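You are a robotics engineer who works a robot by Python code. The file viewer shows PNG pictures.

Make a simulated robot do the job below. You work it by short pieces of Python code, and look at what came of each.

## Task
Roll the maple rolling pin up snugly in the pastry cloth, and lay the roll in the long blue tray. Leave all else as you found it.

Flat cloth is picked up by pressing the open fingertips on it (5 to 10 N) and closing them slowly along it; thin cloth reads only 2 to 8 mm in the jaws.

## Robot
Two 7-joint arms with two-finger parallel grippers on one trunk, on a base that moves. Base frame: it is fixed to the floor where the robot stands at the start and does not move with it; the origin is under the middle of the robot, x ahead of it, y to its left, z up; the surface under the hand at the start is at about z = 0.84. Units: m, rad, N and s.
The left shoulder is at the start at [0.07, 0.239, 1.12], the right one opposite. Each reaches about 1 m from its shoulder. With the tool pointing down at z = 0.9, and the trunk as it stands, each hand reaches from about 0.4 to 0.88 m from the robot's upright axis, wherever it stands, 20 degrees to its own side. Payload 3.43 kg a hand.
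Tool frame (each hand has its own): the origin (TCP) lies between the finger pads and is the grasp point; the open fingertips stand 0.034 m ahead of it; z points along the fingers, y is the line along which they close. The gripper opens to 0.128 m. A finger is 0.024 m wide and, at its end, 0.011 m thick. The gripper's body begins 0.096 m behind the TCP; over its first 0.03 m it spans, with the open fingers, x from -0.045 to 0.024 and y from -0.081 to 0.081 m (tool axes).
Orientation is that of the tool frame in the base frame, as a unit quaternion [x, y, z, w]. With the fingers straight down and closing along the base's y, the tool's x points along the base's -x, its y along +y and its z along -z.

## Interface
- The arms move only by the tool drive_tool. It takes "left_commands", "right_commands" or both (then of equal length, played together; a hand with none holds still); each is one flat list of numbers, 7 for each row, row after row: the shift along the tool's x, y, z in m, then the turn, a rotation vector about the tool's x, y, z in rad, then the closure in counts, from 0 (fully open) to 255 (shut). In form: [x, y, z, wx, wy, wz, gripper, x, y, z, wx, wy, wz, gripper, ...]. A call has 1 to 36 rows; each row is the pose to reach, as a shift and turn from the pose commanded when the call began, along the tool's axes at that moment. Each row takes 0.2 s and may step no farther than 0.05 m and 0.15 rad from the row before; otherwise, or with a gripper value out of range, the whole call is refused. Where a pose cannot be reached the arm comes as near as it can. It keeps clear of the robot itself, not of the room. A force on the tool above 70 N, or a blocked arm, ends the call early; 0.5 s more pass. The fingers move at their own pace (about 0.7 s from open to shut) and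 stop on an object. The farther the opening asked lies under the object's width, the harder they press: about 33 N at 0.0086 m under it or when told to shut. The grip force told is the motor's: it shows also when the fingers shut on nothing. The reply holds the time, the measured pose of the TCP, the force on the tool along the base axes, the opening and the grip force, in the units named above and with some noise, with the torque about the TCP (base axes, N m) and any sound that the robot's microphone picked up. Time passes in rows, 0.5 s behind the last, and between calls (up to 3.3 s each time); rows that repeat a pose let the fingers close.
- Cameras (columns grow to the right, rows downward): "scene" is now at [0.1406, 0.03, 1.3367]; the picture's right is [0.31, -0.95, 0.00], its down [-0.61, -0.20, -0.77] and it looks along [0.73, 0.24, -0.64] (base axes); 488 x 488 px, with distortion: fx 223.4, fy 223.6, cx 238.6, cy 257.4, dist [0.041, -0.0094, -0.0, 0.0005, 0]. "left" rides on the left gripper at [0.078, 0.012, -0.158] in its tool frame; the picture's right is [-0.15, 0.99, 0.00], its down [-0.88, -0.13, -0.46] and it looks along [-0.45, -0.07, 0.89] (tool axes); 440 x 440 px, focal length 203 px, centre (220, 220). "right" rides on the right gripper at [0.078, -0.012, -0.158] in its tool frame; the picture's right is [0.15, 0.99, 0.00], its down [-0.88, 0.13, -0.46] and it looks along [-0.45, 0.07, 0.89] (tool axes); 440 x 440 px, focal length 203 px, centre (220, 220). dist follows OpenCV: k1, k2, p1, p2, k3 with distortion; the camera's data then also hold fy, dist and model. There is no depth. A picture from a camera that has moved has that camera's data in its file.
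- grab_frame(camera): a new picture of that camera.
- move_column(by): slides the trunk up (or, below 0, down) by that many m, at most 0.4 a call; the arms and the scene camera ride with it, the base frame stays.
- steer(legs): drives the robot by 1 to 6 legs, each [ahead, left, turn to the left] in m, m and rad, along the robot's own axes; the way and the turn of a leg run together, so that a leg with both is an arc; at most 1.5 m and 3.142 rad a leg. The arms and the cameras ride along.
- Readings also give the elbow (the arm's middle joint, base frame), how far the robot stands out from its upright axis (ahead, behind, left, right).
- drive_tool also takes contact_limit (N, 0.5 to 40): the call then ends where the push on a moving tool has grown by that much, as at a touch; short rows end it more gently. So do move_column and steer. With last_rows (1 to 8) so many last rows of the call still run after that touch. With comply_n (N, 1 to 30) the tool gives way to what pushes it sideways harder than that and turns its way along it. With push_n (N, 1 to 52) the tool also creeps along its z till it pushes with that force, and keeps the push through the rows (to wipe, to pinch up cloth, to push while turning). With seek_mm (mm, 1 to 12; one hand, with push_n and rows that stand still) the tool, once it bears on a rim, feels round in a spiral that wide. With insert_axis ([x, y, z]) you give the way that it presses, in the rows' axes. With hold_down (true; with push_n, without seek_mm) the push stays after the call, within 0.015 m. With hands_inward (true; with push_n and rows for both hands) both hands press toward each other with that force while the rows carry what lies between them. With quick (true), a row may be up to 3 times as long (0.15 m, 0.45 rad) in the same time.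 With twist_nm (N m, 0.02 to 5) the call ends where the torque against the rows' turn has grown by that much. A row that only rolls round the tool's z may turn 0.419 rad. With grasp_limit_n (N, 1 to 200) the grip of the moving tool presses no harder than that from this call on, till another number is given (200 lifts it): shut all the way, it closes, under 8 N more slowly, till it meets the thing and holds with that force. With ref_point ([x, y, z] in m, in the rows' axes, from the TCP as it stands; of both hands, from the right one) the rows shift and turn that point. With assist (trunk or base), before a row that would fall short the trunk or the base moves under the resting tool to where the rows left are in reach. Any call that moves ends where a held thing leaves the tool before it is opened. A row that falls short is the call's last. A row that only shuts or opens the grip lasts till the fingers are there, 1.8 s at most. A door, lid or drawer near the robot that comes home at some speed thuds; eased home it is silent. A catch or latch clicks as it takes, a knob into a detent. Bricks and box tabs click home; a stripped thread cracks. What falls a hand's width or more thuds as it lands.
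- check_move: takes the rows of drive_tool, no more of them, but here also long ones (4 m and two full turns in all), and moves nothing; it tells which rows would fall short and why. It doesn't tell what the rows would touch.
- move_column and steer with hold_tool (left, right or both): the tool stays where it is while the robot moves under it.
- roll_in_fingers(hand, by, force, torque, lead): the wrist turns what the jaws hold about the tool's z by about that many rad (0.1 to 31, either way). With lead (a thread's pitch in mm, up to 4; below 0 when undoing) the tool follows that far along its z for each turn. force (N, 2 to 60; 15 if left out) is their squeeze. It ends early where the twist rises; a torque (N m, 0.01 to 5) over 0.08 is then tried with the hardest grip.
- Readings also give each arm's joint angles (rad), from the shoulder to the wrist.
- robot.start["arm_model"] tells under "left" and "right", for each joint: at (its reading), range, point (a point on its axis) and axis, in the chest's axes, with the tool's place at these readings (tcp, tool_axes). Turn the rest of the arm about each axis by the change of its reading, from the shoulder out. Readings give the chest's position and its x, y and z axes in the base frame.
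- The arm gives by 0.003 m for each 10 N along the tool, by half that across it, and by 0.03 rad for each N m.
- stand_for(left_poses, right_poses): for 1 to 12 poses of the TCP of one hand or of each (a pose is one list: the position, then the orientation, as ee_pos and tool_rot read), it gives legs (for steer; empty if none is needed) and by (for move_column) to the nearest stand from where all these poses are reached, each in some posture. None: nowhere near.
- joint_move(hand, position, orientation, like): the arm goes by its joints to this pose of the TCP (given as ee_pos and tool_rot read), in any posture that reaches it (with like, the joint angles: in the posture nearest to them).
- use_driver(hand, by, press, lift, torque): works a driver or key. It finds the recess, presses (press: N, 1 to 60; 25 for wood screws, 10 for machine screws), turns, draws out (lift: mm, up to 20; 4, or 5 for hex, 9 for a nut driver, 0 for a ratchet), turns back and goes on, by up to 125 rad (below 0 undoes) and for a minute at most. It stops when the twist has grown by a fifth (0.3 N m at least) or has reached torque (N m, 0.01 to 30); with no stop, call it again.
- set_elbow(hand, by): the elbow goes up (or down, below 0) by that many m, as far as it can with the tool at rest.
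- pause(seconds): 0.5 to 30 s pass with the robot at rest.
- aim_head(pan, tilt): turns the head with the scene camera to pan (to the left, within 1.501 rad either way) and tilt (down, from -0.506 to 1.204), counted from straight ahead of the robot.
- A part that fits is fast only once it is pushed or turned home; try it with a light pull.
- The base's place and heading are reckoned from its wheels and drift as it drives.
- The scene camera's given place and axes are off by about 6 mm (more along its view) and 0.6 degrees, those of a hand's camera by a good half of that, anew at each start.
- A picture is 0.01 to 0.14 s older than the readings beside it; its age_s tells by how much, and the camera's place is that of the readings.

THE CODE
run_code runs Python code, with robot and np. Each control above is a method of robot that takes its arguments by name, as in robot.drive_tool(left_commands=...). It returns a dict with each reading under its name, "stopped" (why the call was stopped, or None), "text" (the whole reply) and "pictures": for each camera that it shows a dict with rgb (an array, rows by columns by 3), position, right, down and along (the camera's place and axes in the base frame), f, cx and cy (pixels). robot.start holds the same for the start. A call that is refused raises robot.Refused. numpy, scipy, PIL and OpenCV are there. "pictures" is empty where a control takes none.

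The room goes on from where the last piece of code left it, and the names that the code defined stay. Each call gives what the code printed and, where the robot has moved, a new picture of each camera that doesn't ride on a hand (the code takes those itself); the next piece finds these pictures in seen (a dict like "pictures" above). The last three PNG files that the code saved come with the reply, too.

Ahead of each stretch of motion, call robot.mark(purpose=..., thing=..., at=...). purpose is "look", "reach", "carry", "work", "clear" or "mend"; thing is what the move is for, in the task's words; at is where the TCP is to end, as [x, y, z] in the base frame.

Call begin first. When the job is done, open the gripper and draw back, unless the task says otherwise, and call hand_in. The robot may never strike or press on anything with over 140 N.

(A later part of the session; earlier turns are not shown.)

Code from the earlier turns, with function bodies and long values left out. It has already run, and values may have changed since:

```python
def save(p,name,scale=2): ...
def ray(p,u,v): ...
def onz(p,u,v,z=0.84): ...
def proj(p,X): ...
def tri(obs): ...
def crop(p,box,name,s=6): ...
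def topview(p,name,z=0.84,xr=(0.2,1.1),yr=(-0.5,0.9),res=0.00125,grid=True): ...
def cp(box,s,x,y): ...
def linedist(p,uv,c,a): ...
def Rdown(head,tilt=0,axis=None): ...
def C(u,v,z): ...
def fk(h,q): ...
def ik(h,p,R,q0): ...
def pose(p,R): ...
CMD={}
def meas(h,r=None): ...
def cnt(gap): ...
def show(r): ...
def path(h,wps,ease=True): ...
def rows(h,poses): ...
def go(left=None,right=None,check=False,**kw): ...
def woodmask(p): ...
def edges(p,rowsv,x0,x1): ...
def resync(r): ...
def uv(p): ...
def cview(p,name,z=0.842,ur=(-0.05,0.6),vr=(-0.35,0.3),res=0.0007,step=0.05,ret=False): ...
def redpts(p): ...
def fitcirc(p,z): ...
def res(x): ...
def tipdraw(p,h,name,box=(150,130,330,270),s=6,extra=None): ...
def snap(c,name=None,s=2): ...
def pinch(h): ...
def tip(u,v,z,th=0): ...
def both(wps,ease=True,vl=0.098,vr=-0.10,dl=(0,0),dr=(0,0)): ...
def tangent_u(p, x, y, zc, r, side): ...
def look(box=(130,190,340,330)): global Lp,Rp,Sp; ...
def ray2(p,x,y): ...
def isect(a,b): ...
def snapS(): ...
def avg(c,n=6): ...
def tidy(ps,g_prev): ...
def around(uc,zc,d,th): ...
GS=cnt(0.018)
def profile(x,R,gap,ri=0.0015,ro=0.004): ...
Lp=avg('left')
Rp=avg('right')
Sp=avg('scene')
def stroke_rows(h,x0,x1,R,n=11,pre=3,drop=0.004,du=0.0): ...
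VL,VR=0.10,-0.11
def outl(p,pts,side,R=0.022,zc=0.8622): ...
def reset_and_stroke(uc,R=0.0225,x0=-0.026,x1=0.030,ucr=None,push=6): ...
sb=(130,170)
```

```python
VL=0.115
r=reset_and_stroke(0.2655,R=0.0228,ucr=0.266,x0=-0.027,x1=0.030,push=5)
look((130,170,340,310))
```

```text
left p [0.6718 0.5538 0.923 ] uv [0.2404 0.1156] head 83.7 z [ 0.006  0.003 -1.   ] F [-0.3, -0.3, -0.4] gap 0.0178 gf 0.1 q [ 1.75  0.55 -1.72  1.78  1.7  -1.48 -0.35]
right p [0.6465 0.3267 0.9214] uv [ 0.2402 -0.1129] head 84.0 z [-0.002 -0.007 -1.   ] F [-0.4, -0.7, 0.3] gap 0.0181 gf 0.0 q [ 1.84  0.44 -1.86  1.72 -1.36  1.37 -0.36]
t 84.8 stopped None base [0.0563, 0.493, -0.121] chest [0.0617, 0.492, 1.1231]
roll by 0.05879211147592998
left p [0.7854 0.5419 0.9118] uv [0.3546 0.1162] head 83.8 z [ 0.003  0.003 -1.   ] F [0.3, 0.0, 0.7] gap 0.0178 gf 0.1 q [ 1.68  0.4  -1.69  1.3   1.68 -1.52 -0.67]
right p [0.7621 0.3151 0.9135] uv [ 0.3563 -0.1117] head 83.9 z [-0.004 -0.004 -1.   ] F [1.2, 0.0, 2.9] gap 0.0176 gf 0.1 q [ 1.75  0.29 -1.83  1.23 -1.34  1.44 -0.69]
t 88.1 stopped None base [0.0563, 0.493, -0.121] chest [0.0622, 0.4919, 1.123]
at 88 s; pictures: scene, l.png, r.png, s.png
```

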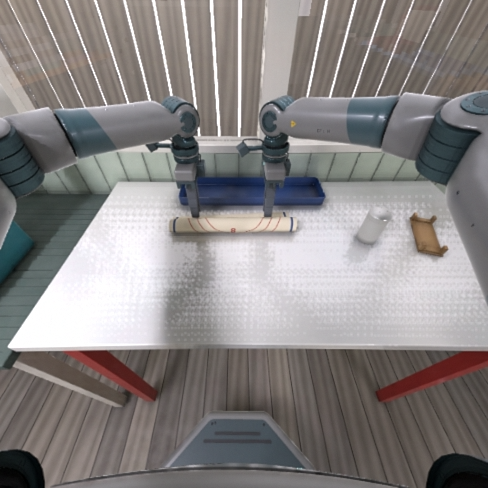

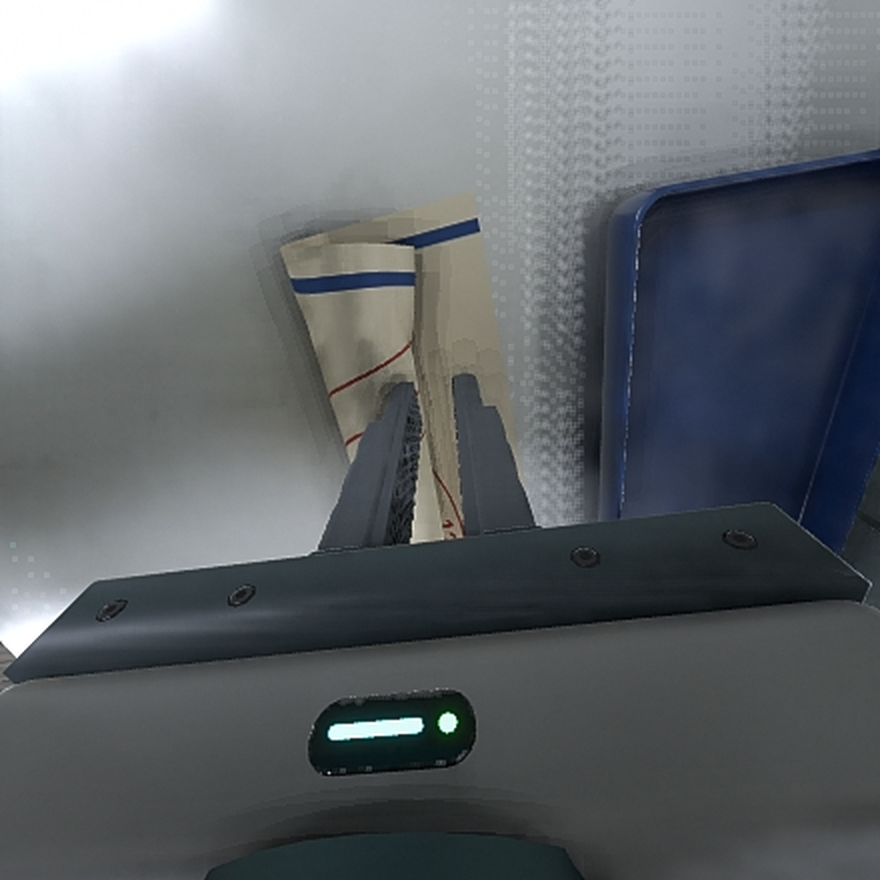

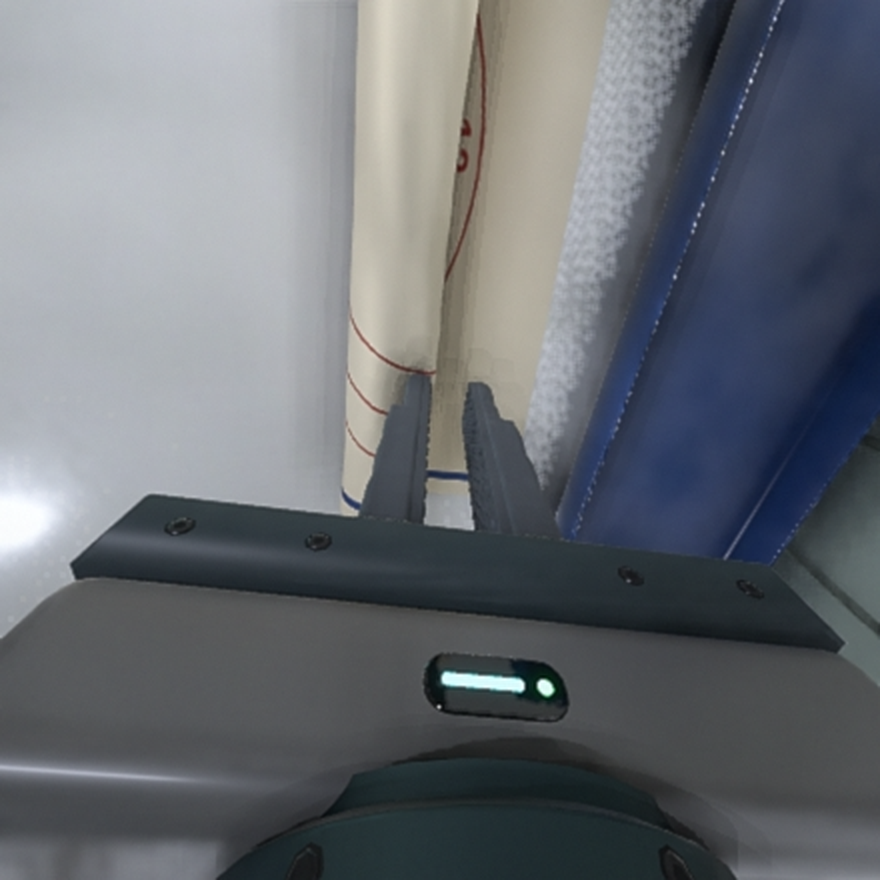

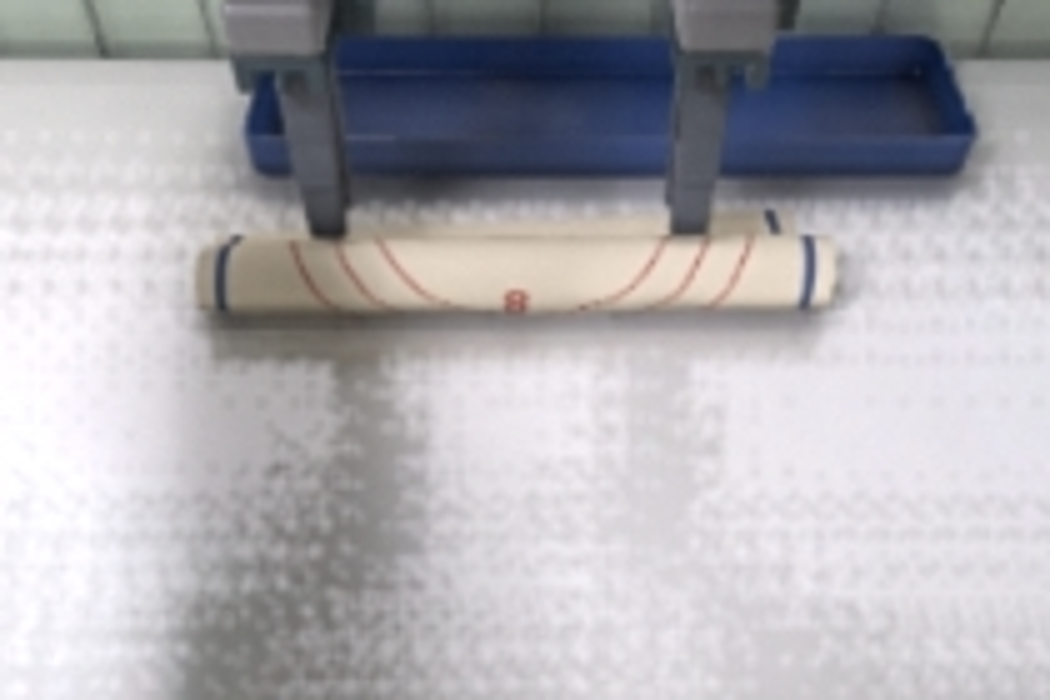

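```python
print('back R',outl(Rp,[(358,20),(354,200),(349,350),(342,480)],-1,0.0228,0.863))
print('front R',outl(Rp,[(478,20),(455,200),(437,350)],1,0.0228,0.863))
print('back L',outl(Lp,[(280,248),(313,345),(347,455)],-1,0.0228,0.863))
print('front L',outl(Lp,[(415,250),(413,330),(421,410),(437,500)],1,0.0228,0.863))
print('tail L',[uv(onz(Lp,x/2,y/2,0.841)) for x,y in [(475,195),(497,320),(520,460)]],'R',[uv(onz(Rp,x/2,y/2,0.841)) for x,y in [(607,5),(555,280),(527,435)]])
sb=(130,170)
print('rim',isect(ray2(Sp,*cp(sb,5,520,139)),ray2(Lp,632/2,360/2)),isect(ray2(Sp,*cp(sb,5,520,139)),ray2(Rp,680/2,265/2)))
for z in (0.865,0.87,0.875):
    print(z,'L near rim',uv(onz(Lp,632/2,360/2,z)),'R near rim',uv(onz(Rp,680/2,265/2,z)),'S',uv(onz(Sp,*cp(sb,5,520,139),z)),'R far rim',uv(onz(Rp,830/2,485/2,z)),'S far',uv(onz(Sp,*cp(sb,5,520,37),z)))
    print('   ends',uv(onz(Lp,760/2,172/2,z)),uv(onz(Sp,*cp(sb,5,245,130),z)),uv(onz(Sp,*cp(sb,5,976,130),z)))
print('far foot',uv(onz(Lp,832/2,360/2,0.843)),uv(onz(Rp,790/2,460/2,0.843)))
```

```text
back R [(0.325, 0.0321), (0.3262, -0.0287), (0.3267, -0.0986), (0.3258, -0.1824)]
front R [(0.3241, 0.039), (0.3249, -0.0218), (0.3264, -0.0916)]
back L [(0.317, 0.1979), (0.3193, 0.1508), (0.3206, 0.0835)]
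front L [(0.3322, 0.1878), (0.3248, 0.1508), (0.3216, 0.106), (0.3215, 0.0431)]
tail L [array([0.3875, 0.2071, 0.841 ]), array([0.3935, 0.1456, 0.841 ]), array([0.4013, 0.0533, 0.841 ])] R [array([0.3996, 0.0579, 0.841 ]), array([ 0.4074, -0.0495,  0.841 ]), array([ 0.4151, -0.1429,  0.841 ])]
rim [0.4594 0.8636] [0.458  0.8645]
0.865 L near rim [0.4588 0.1199 0.865 ] R near rim [ 0.4578 -0.0324  0.865 ] S [ 0.4573 -0.0028  0.865 ] R far rim [ 0.6   -0.137  0.865] S far [ 0.5953 -0.0022  0.865 ]
   ends [0.5075 0.1964 0.865 ] [0.4693 0.1938 0.865 ] [ 0.463  -0.3274  0.865 ]
0.87 L near rim [0.4566 0.1217 0.87  ] R near rim [ 0.4551 -0.0324  0.87  ] S [ 0.4499 -0.0029  0.87  ] R far rim [ 0.5939 -0.1345  0.87  ] S far [ 0.5864 -0.0023  0.87  ]
   ends [0.5041 0.1963 0.87  ] [0.4618 0.1915 0.87  ] [ 0.4555 -0.324   0.87  ]
0.875 L near rim [0.4544 0.1235 0.875 ] R near rim [ 0.4524 -0.0324  0.875 ] S [ 0.4425 -0.003   0.875 ] R far rim [ 0.5878 -0.132   0.875 ] S far [ 0.5775 -0.0024  0.875 ]
   ends [0.5007 0.1963 0.875 ] [0.4543 0.1893 0.875 ] [ 0.4481 -0.3206  0.875 ]
far foot [0.583  0.0952 0.843 ] [ 0.5895 -0.1338  0.843 ]
at 88 s; pictures: none, as the robot has not moved
```

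```python
robot_chk=go(left=[(*tip(0.413,VL,0.879),GS)],right=[(*tip(0.417,VR,0.879),GS)],check=True)
r=reset_and_stroke(0.3215,R=0.023,ucr=0.326,x0=-0.027,x1=0.031,push=5)
look((130,150,340,290))
```

```text
every row is in reach
left p [0.7254 0.5466 0.924 ] uv [0.2944 0.1143] head 83.8 z [ 0.004  0.001 -1.   ] F [0.7, 0.8, -0.1] gap 0.0178 gf 0.1 q [ 1.7   0.49 -1.68  1.57  1.68 -1.52 -0.49]
right p [0.7047 0.3228 0.9224] uv [ 0.2984 -0.1104] head 83.5 z [ 0.004 -0.004 -1.   ] F [-0.2, 0.6, -0.1] gap 0.0183 gf 0.1 q [ 1.79  0.38 -1.83  1.5  -1.36  1.41 -0.5 ]
t 90.6 stopped None base [0.0563, 0.493, -0.121] chest [0.0624, 0.4918, 1.1276]
roll by 0.059951995251361946
left p [0.844  0.5345 0.9097] uv [0.4137 0.1153] head 83.8 z [ 0.003  0.003 -1.   ] F [-0.2, 0.1, 0.1] gap 0.0178 gf 0.0 q [ 1.64  0.28 -1.65  0.98  1.65 -1.55 -0.87]
right p [0.8208 0.3097 0.9095] uv [ 0.4153 -0.1107] head 83.5 z [ 0.001 -0.007 -1.   ] F [0.6, -0.3, -0.2] gap 0.0183 gf 0.0 q [ 1.69  0.16 -1.8   0.88 -1.35  1.48 -0.89]
t 94.0 stopped None base [0.0562, 0.493, -0.121] chest [0.0623, 0.4923, 1.1275]
at 94 s; pictures: scene, l.png, r.png, s.png
```

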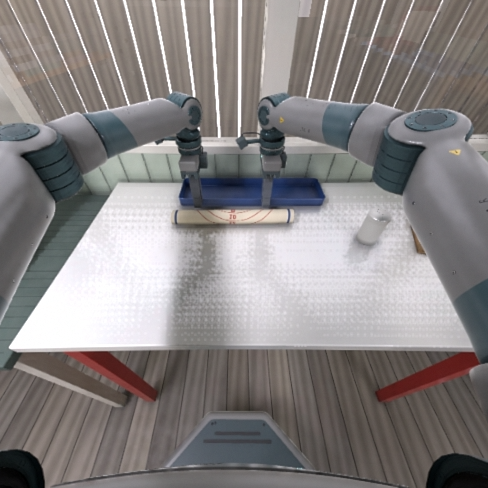

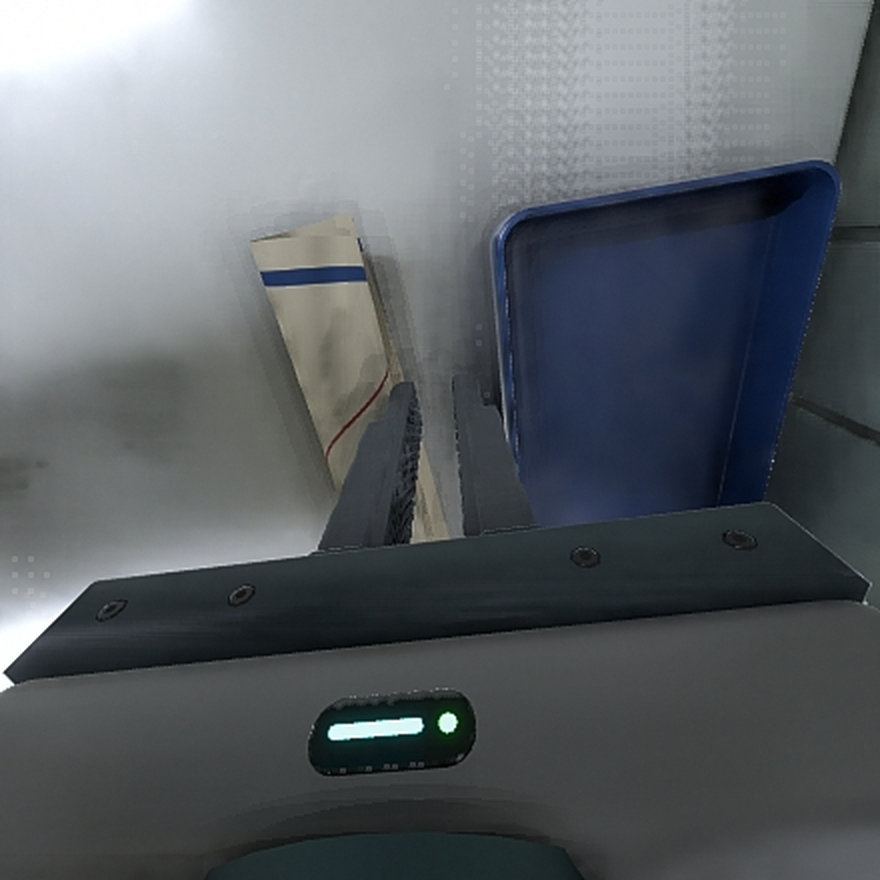

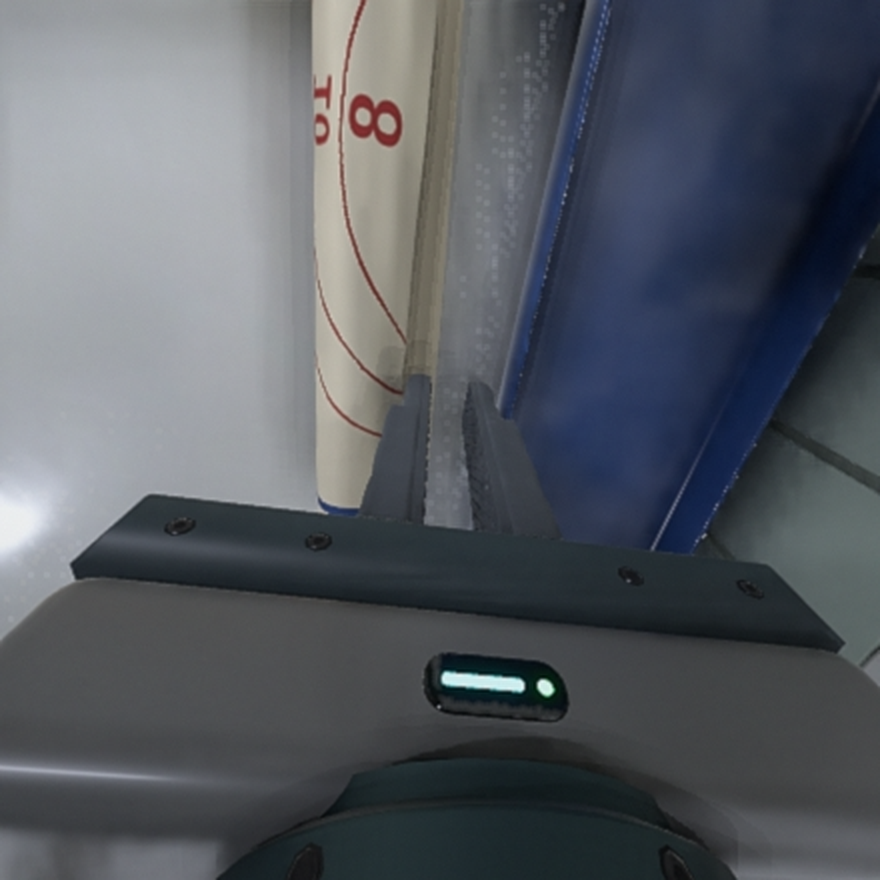

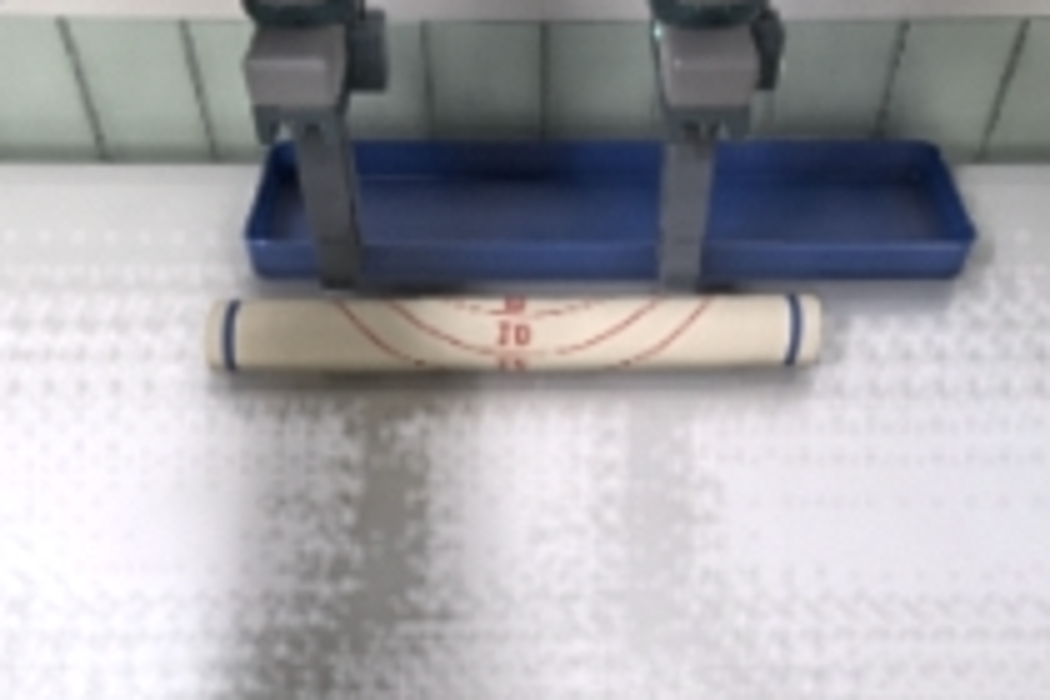

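```python
print('back R',outl(Rp,[(312,20),(313,200),(315,350),(317,480)],-1,0.023,0.8635))
print('front R',outl(Rp,[(436,20),(419,200),(405,350)],1,0.023,0.8635))
print('back L',outl(Lp,[(252,245),(287,350),(330,470)],-1,0.023,0.8635))
print('front L',outl(Lp,[(358,240),(380,320),(389,375)],1,0.023,0.8635))
print('tail L',[uv(onz(Lp,x/2,y/2,0.841)) for x,y in [(352,213),(398,365),(445,530)]],'R',[uv(onz(Rp,x/2,y/2,0.841)) for x,y in [(464,5),(450,200),(437,370)]])
sb=(130,150)
print('ends S',uv(onz(Sp,*cp(sb,5,205,335),0.8635)),uv(onz(Sp,*cp(sb,5,824,330),0.8635)))
print('tray L',[uv(onz(Lp,x/2,y/2,0.868)) for x,y in [(503,240),(520,480),(670,187),(838,185),(770,490)]])
Lp=avg('left'); crop(Lp,(110,90,230,200),'a.png',8)
```

```text
back R [(0.3698, 0.0302), (0.3698, -0.0294), (0.3704, -0.0978), (0.3713, -0.1794)]
front R [(0.3685, 0.037), (0.3687, -0.0226), (0.3691, -0.0911)]
back L [(0.3646, 0.1994), (0.3652, 0.1492), (0.3678, 0.0746)]
front L [(0.3649, 0.1942), (0.3674, 0.1571), (0.3661, 0.128)]
tail L [array([0.3845, 0.2065, 0.841 ]), array([0.3924, 0.1273, 0.841 ]), array([0.4027, 0.0031, 0.841 ])] R [array([0.4012, 0.0493, 0.841 ]), array([ 0.4058, -0.0197,  0.841 ]), array([ 0.411 , -0.1057,  0.841 ])]
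ends S [0.3584 0.2025 0.8635] [ 0.3596 -0.203   0.8635]
tray L [array([0.4535, 0.1847, 0.868 ]), array([0.4541, 0.056 , 0.868 ]), array([0.5252, 0.1946, 0.868 ]), array([0.5956, 0.1849, 0.868 ]), array([0.6013, 0.0271, 0.868 ])]
at 94 s; pictures: a.png
```

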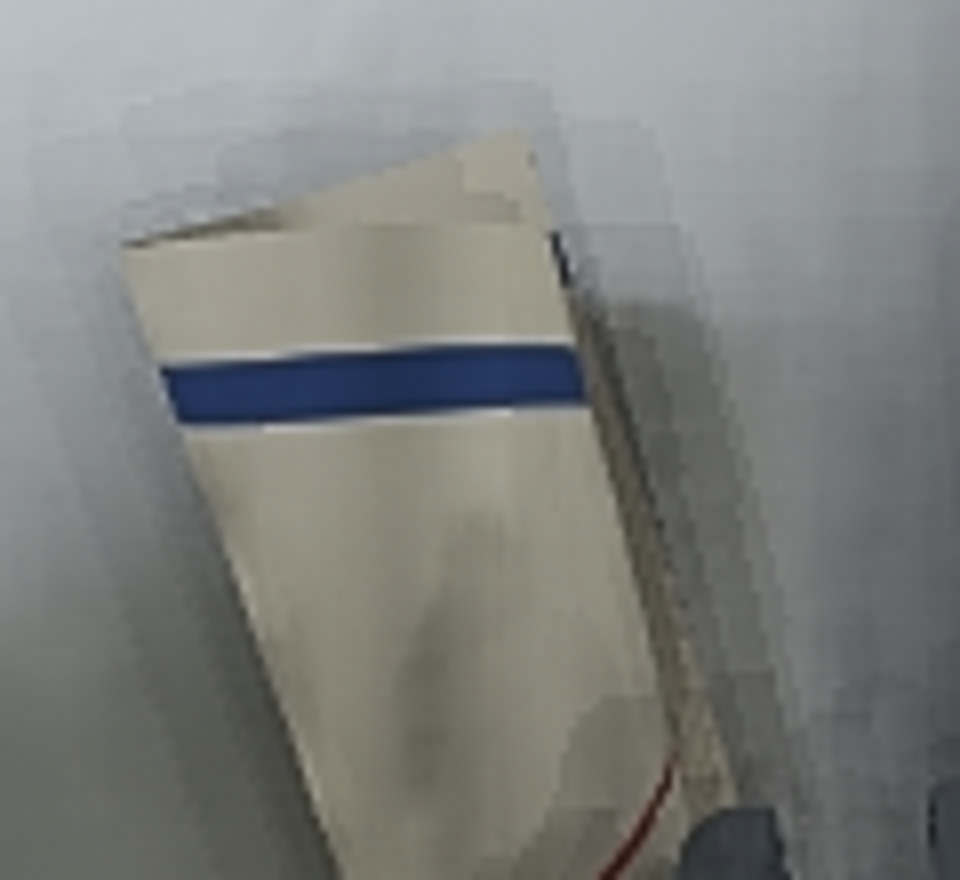

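```python
R=0.023; top=0.8862; x0=-0.027
b={}
for h,v,c_ in (('left',VL,0.3665),('right',VR,0.3698)):
    u0=uv(CMD[h][0])[0]
    b[h]=path(h,[(2,*tip(u0-0.001,v,top+0.008),GS),(4,*tip((u0+c_+x0)/2,v,top+0.016),GS),(6,*tip(c_+x0+0.004,v,top+0.012),GS),(8,*tip(c_+x0,v,top+0.003),GS)])
robot.mark(purpose='reach',thing='the roll',at=list(b['right'][-1][0]))
r=go(**b)
sl,d_=stroke_rows('left',x0,0.001,R,n=7,pre=2); sr,_=stroke_rows('right',x0,0.001,R,n=7,pre=2); print(d_)
robot.mark(purpose='work',thing='the roll',at=list(sr[-1][0]))
r=go(left=sl,right=sr,push_n=5)
look((130,150,340,290))
```

```text
left p [0.7694 0.5432 0.9259] uv [0.3386 0.1158] head 83.8 z [ 0.001 -0.007 -1.   ] F [0.5, -0.6, 0.9] gap 0.0178 gf 0.0 q [ 1.68  0.43 -1.64  1.38  1.67 -1.56 -0.62]
right p [0.7487 0.3176 0.9234] uv [ 0.3427 -0.1107] head 84.0 z [ 0.003  0.003 -1.   ] F [0.0, 0.1, 0.5] gap 0.0183 gf 0.0 q [ 1.75  0.32 -1.8   1.3  -1.36  1.45 -0.64]
t 96.0 stopped None base [0.0563, 0.493, -0.121] chest [0.0616, 0.4928, 1.1235]
0.028775748437374737
left p [0.8244 0.5364 0.9169] uv [0.394  0.1151] head 83.7 z [ 0.004 -0.007 -1.   ] F [-0.4, 0.6, 4.1] gap 0.0178 gf 0.3 q [ 1.64  0.33 -1.63  1.09  1.65 -1.56 -0.8 ]
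right p [0.8051 0.3138 0.9156] uv [ 0.3992 -0.1083] head 84.0 z [ 0.     0.003 -1.   ] F [0.0, 0.2, 2.9] gap 0.0183 gf 0.7 q [ 1.71  0.21 -1.78  0.98 -1.36  1.49 -0.83]
t 98.3 stopped None base [0.0563, 0.493, -0.121] chest [0.0622, 0.4918, 1.1234]
at 99 s; pictures: scene, l.png, r.png, s.png
```

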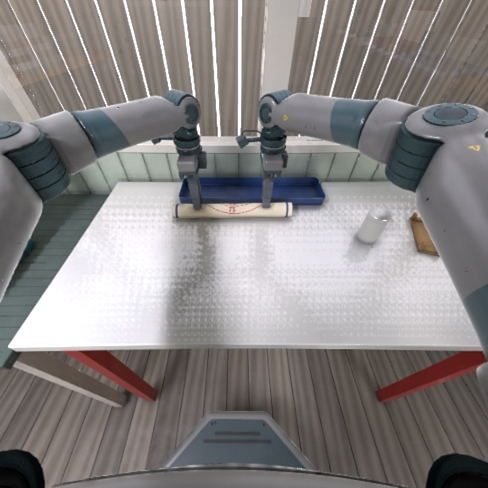

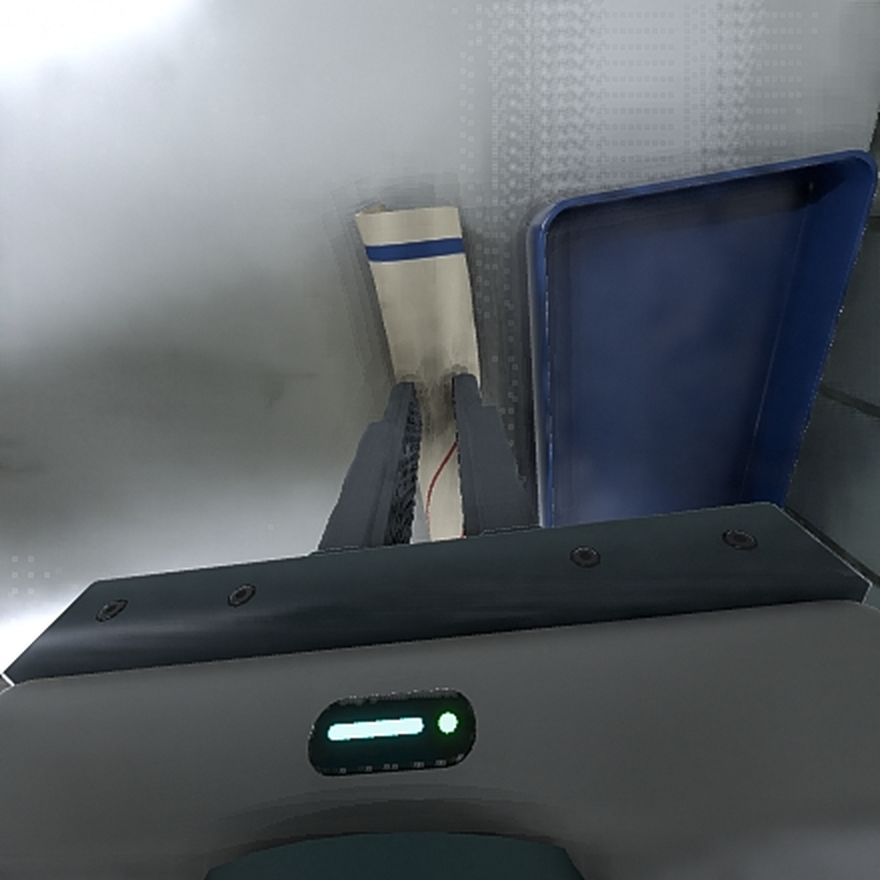

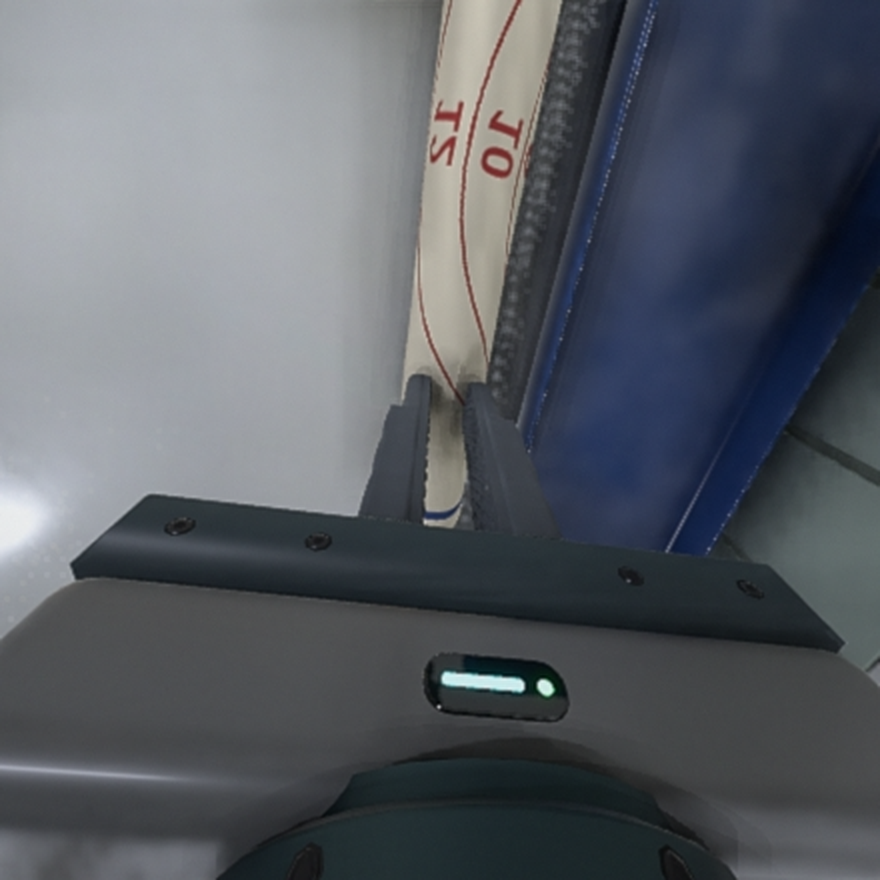

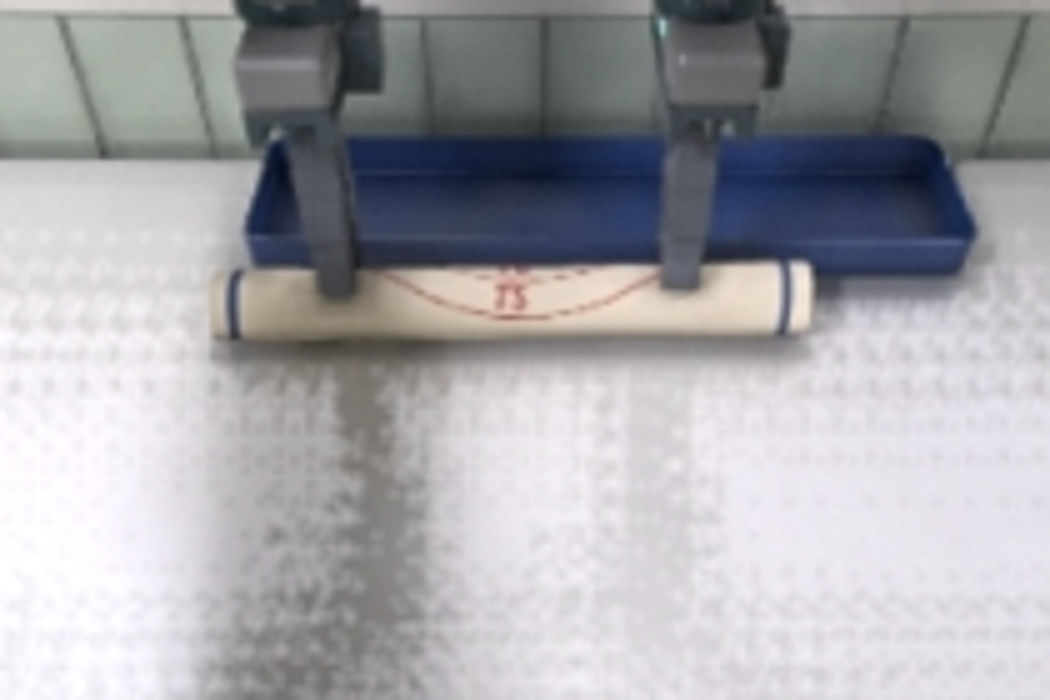

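```python
print('R',outl(Rp,[(443,20),(422,200),(405,370)],-1,0.023,0.8635),outl(Rp,[(557,20),(518,200),(491,350)],1,0.023,0.8635))
print('L',outl(Lp,[(356,218),(380,310),(395,375)],-1,0.023,0.8635),outl(Lp,[(458,212),(472,300),(479,375)],1,0.023,0.8635))
seq=[(0.888,.028),(0.887,.042),(0.882,.054),(0.873,.058),(0.862,.058),(0.854,.058),(0.8525,.052),(0.8525,.046),(0.8525,.040),(0.8525,.040)]
ul,ur=0.3945,0.398
pl=[(*tip(ul,VL,z_),cnt(g_)) for z_,g_ in seq]; pr=[(*tip(ur,VR+0.001,z_),cnt(g_)) for z_,g_ in seq]
robot.mark(purpose='reach',thing='the roll',at=list(pr[-1][0]))
r=go(left=pl,right=pr)
look((130,150,340,290))
```

```text
R [(0.3993, 0.0407), (0.3988, -0.0212), (0.3996, -0.1031)] [(0.3964, 0.0476), (0.3954, -0.0144), (0.3971, -0.0849)]
L [(0.3917, 0.2022), (0.3939, 0.1599), (0.3948, 0.1246)] [(0.3918, 0.1977), (0.394, 0.1579), (0.3935, 0.1178)]
left p [0.8259 0.5351 0.8839] uv [0.3956 0.1139] head 83.9 z [-0.003  0.    -1.   ] F [1.5, 0.5, 0.0] gap 0.0438 gf 13.4 q [ 1.6   0.32 -1.63  1.08  1.62 -1.54 -0.79]
right p [0.8045 0.313  0.8853] uv [ 0.3987 -0.1092] head 83.8 z [ 0.003  0.003 -1.   ] F [-0.9, 1.5, -0.7] gap 0.0441 gf 14.2 q [ 1.67  0.21 -1.79  1.   -1.38  1.45 -0.82]
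t 102.4 stopped None base [0.0562, 0.493, -0.121] chest [0.0619, 0.4922, 1.1233]
at 102 s; pictures: scene, l.png, r.png, s.png
```

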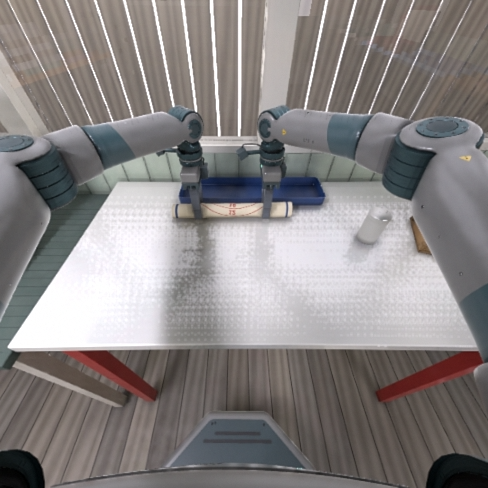

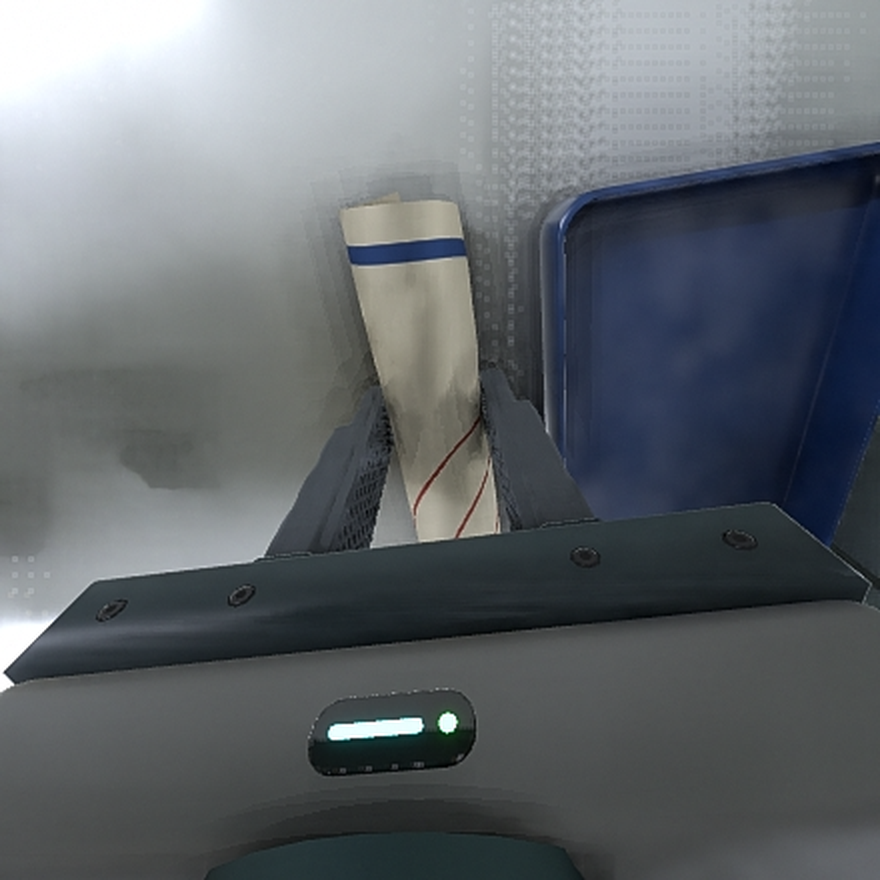

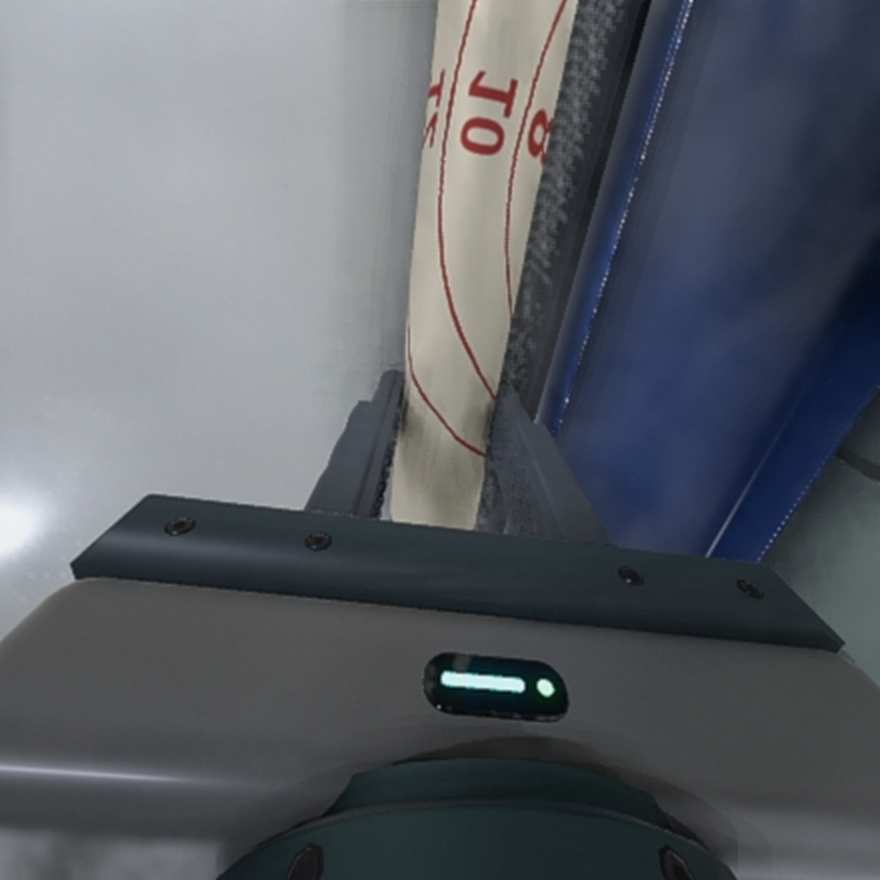

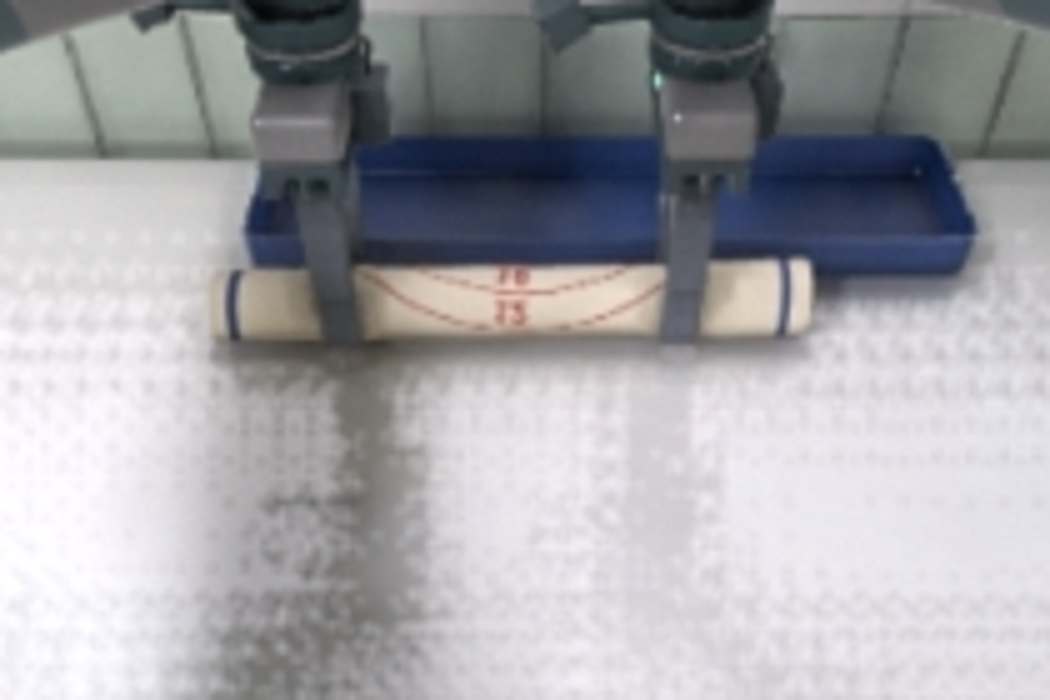

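```python
GG=cnt(0.0365)
pl=path('left',[(1,*tip(ul,VL,0.853),GG),(7,*tip(ul,VL,0.93),GG)]); pr=path('right',[(1,*tip(ur,VR+0.001,0.853),GG),(7,*tip(ur,VR+0.001,0.93),GG)])
pl=[(p,R_,GG) for p,R_,_ in pl]; pr=[(p,R_,GG) for p,R_,_ in pr]
robot.mark(purpose='carry',thing='the roll',at=list(tip(0.515,VR-0.065,0.855)[0]))
r=go(left=pl,right=pr)
Sp=snap('scene'); crop(Sp,(130,130,340,270),'s0.png',5)
if r['stopped'] is None and min(r['left_finger_gap'],r['right_finger_gap'])>0.04:
    r=robot.steer(legs=[[0.135,-0.064,0.0]]); resync(r)
look((110,140,360,300))
```

```text
left p [0.8253 0.5352 0.9597] uv [0.395 0.114] head 83.8 z [-0.006  0.    -1.   ] F [1.3, 1.9, -1.5] gap 0.0437 gf 25.4 q [ 1.68  0.31 -1.59  1.06  1.66 -1.64 -0.81]
right p [0.8046 0.3122 0.9621] uv [ 0.3989 -0.11  ] head 83.9 z [-0.001 -0.001 -1.   ] F [-1.3, -1.5, -2.0] gap 0.0435 gf 26.1 q [ 1.76  0.21 -1.76  0.98 -1.34  1.55 -0.83]
t 104.5 stopped None base [0.0562, 0.493, -0.121] chest [0.0625, 0.4921, 1.1283]
left p [0.9518 0.4539 0.9608] uv [0.5297 0.047 ] head 83.7 z [-0.005  0.003 -1.   ] F [1.9, 2.8, -0.4] gap 0.0437 gf 26.1 q [ 1.68  0.31 -1.59  1.06  1.66 -1.64 -0.81]
right p [0.9313 0.2315 0.9632] uv [ 0.5337 -0.1763] head 83.8 z [ 0.001 -0.001 -1.   ] F [-2.4, -2.7, -1.4] gap 0.0436 gf 25.5 q [ 1.76  0.2  -1.76  0.97 -1.34  1.55 -0.83]
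t 110.3 stopped None base [0.1779, 0.4128, -0.124] chest [0.1901, 0.4128, 1.1289]
at 110 s; pictures: scene, l.png, r.png, s.png
```

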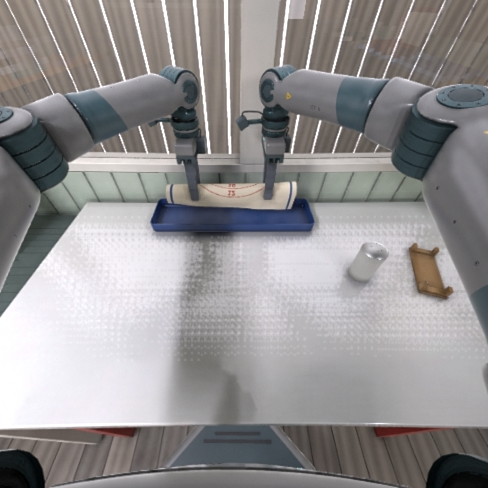

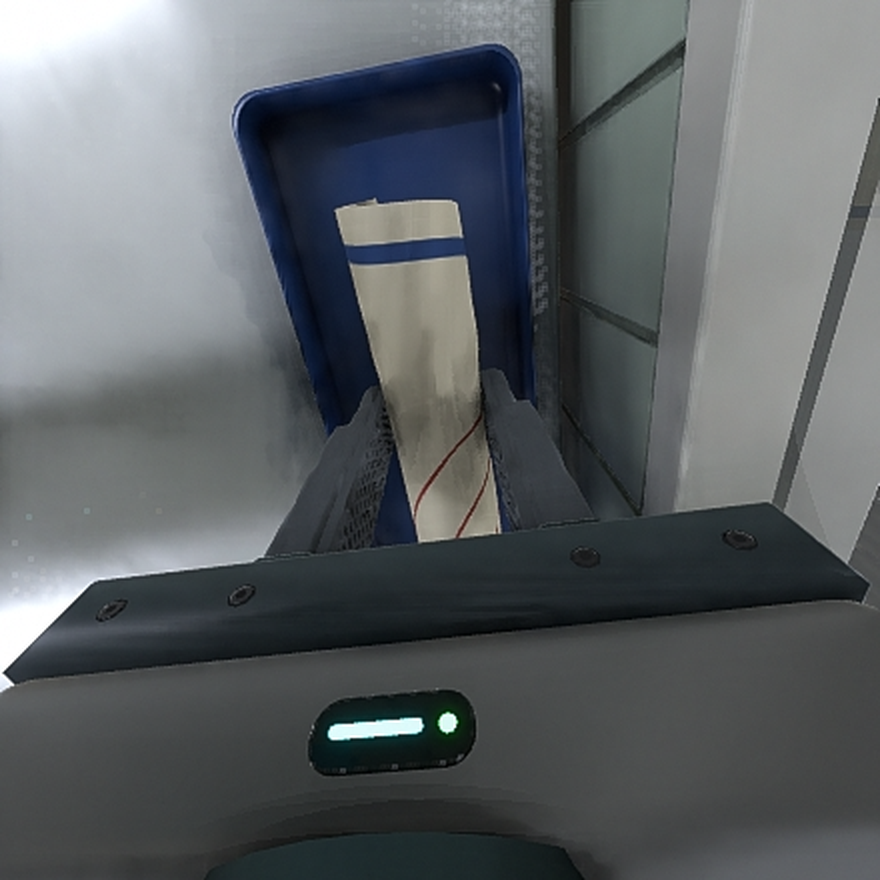

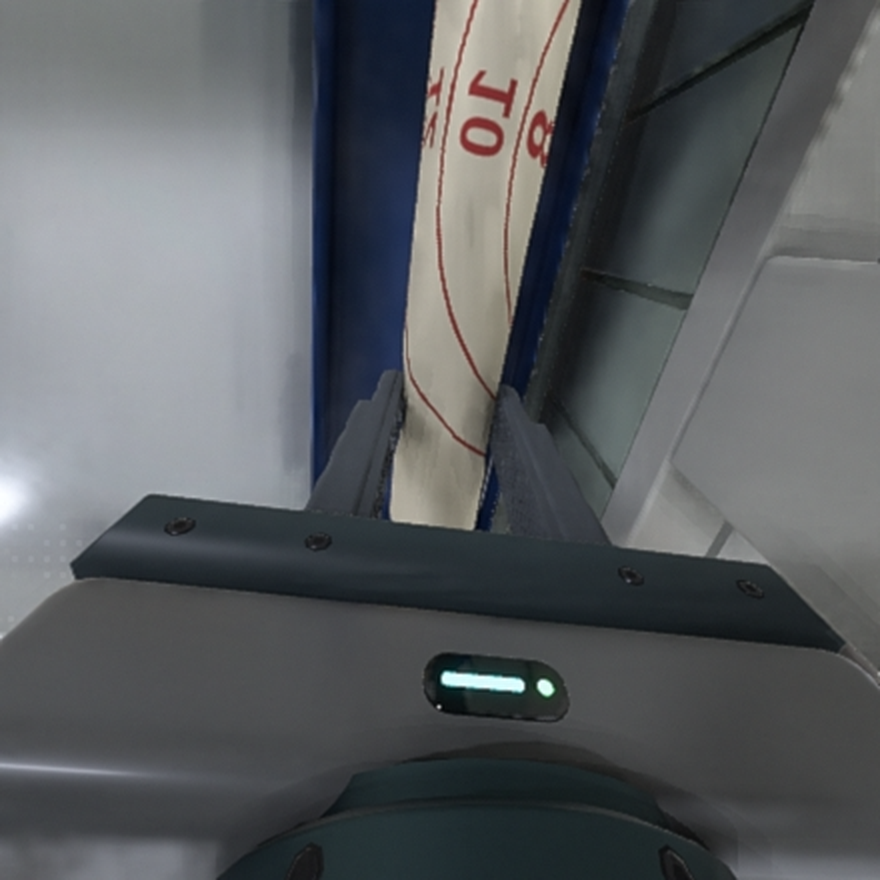

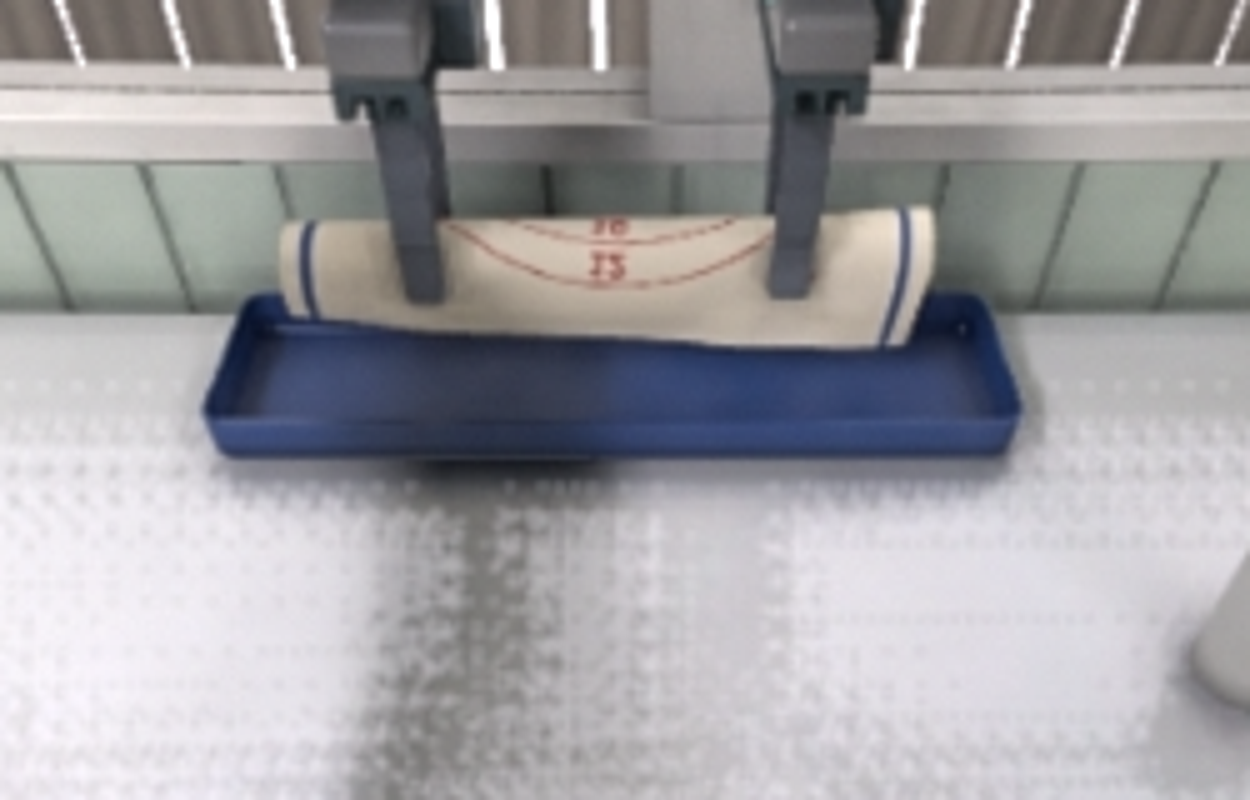

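```python
sb=(110,140)
print('sill lower edge',isect(ray2(Sp,*cp(sb,5,600,160)),ray2(Lp,662/2,300/2)),isect(ray2(Sp,*cp(sb,5,600,160)),ray2(Rp,690/2,300/2)))
print('sill upper edge',isect(ray2(Sp,*cp(sb,5,600,125)),ray2(Lp,703/2,300/2)))
print('rims L',[uv(onz(Lp,x/2,y/2,0.868)) for x,y in [(238,125),(325,425),(522,80),(533,390),(370,65)]])
print('rims R',[uv(onz(Rp,x/2,y/2,0.868)) for x,y in [(317,20),(315,470),(622,20),(530,390)]])
print('rims S',[uv(onz(Sp,*cp(sb,5,x,y),0.868)) for x,y in [(203,410),(1021,410),(600,420),(260,294),(965,294)]])
print('tail end',isect(ray2(Sp,*cp(sb,5,297,318)),ray2(Lp,376/2,200/2)))
```

```text
sill lower edge [0.6283 0.9467] [0.6242 0.949 ]
sill upper edge [0.6314 0.9694]
rims L [array([0.4488, 0.1854, 0.868 ]), array([0.4472, 0.0173, 0.868 ]), array([0.5905, 0.1821, 0.868 ]), array([0.5897, 0.0226, 0.868 ]), array([0.5194, 0.1982, 0.868 ])]
rims R [array([ 0.45  , -0.0228,  0.868 ]), array([ 0.4502, -0.2691,  0.868 ]), array([ 0.5891, -0.0017,  0.868 ]), array([ 0.5912, -0.1847,  0.868 ])]
rims S [array([0.4646, 0.1938, 0.868 ]), array([ 0.4588, -0.3247,  0.868 ]), array([ 0.453 , -0.0577,  0.868 ]), array([0.5903, 0.1844, 0.868 ]), array([ 0.5848, -0.314 ,  0.868 ])]
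tail end [0.5147 0.9015]
at 110 s; pictures: none, as the robot has not moved
```

```python
vl,vr=0.047,-0.1763
def tz(u_,h_,n): return (n,u_,0.8545+h_,0,GG)
wps=[tz(0.5365,0.048,4),tz(0.530,0.033,6),tz(0.520,0.021,8),tz(0.510,0.011,10),tz(0.503,0.005,13)]
b=both(wps,vl=vl,vr=vr,dl=(-0.002,0),dr=(0.002,0))
robot.mark(purpose='carry',thing='the roll',at=list(tip(0.504,vr,0.855)[0]))
go(**b,check=True)
r=go(**b)
b=both([tz(0.5015,-0.004,4)],ease=False,vl=vl,vr=vr,dl=(-0.002,0),dr=(0.002,0))
r=go(**b,contact_limit=3.5)
look((110,150,360,280))
```

```text
every row is in reach
left p [0.9247 0.4571 0.8937] uv [0.5024 0.0472] head 83.8 z [ 0.  0. -1.] F [0.6, -0.7, -1.5] gap 0.0433 gf 25.4 q [ 1.59  0.38 -1.6   1.24  1.59 -1.56 -0.7 ]
right p [0.9025 0.2344 0.8926] uv [ 0.5047 -0.1765] head 83.8 z [ 0.  0. -1.] F [-0.7, 1.2, -0.6] gap 0.0436 gf 25.5 q [ 1.68  0.27 -1.79  1.17 -1.4   1.44 -0.71]
t 113.3 stopped None base [0.1778, 0.4128, -0.124] chest [0.1901, 0.4129, 1.1289]
left p [0.9233 0.4566 0.8881] uv [0.501  0.0466] head 83.8 z [ 0.  0. -1.] F [0.5, -0.8, 1.4] gap 0.0433 gf 25.6 q [ 1.58  0.38 -1.61  1.24  1.59 -1.54 -0.7 ]
right p [0.9005 0.2338 0.8883] uv [ 0.5028 -0.1774] head 83.8 z [ 0.  0. -1.] F [-0.2, 0.0, 1.1] gap 0.0436 gf 25.8 q [ 1.67  0.27 -1.79  1.17 -1.41  1.43 -0.71]
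t 114.9 stopped stopped in row 4 (left hand): the force on the tool changed by as much as was asked; the commanded pose now lies on the row's line, as far along as the tool got base [0.1778, 0.4128, -0.124] chest [0.1886, 0.4118, 1.1319]
at 115 s; pictures: scene, l.png, r.png, s.png
```

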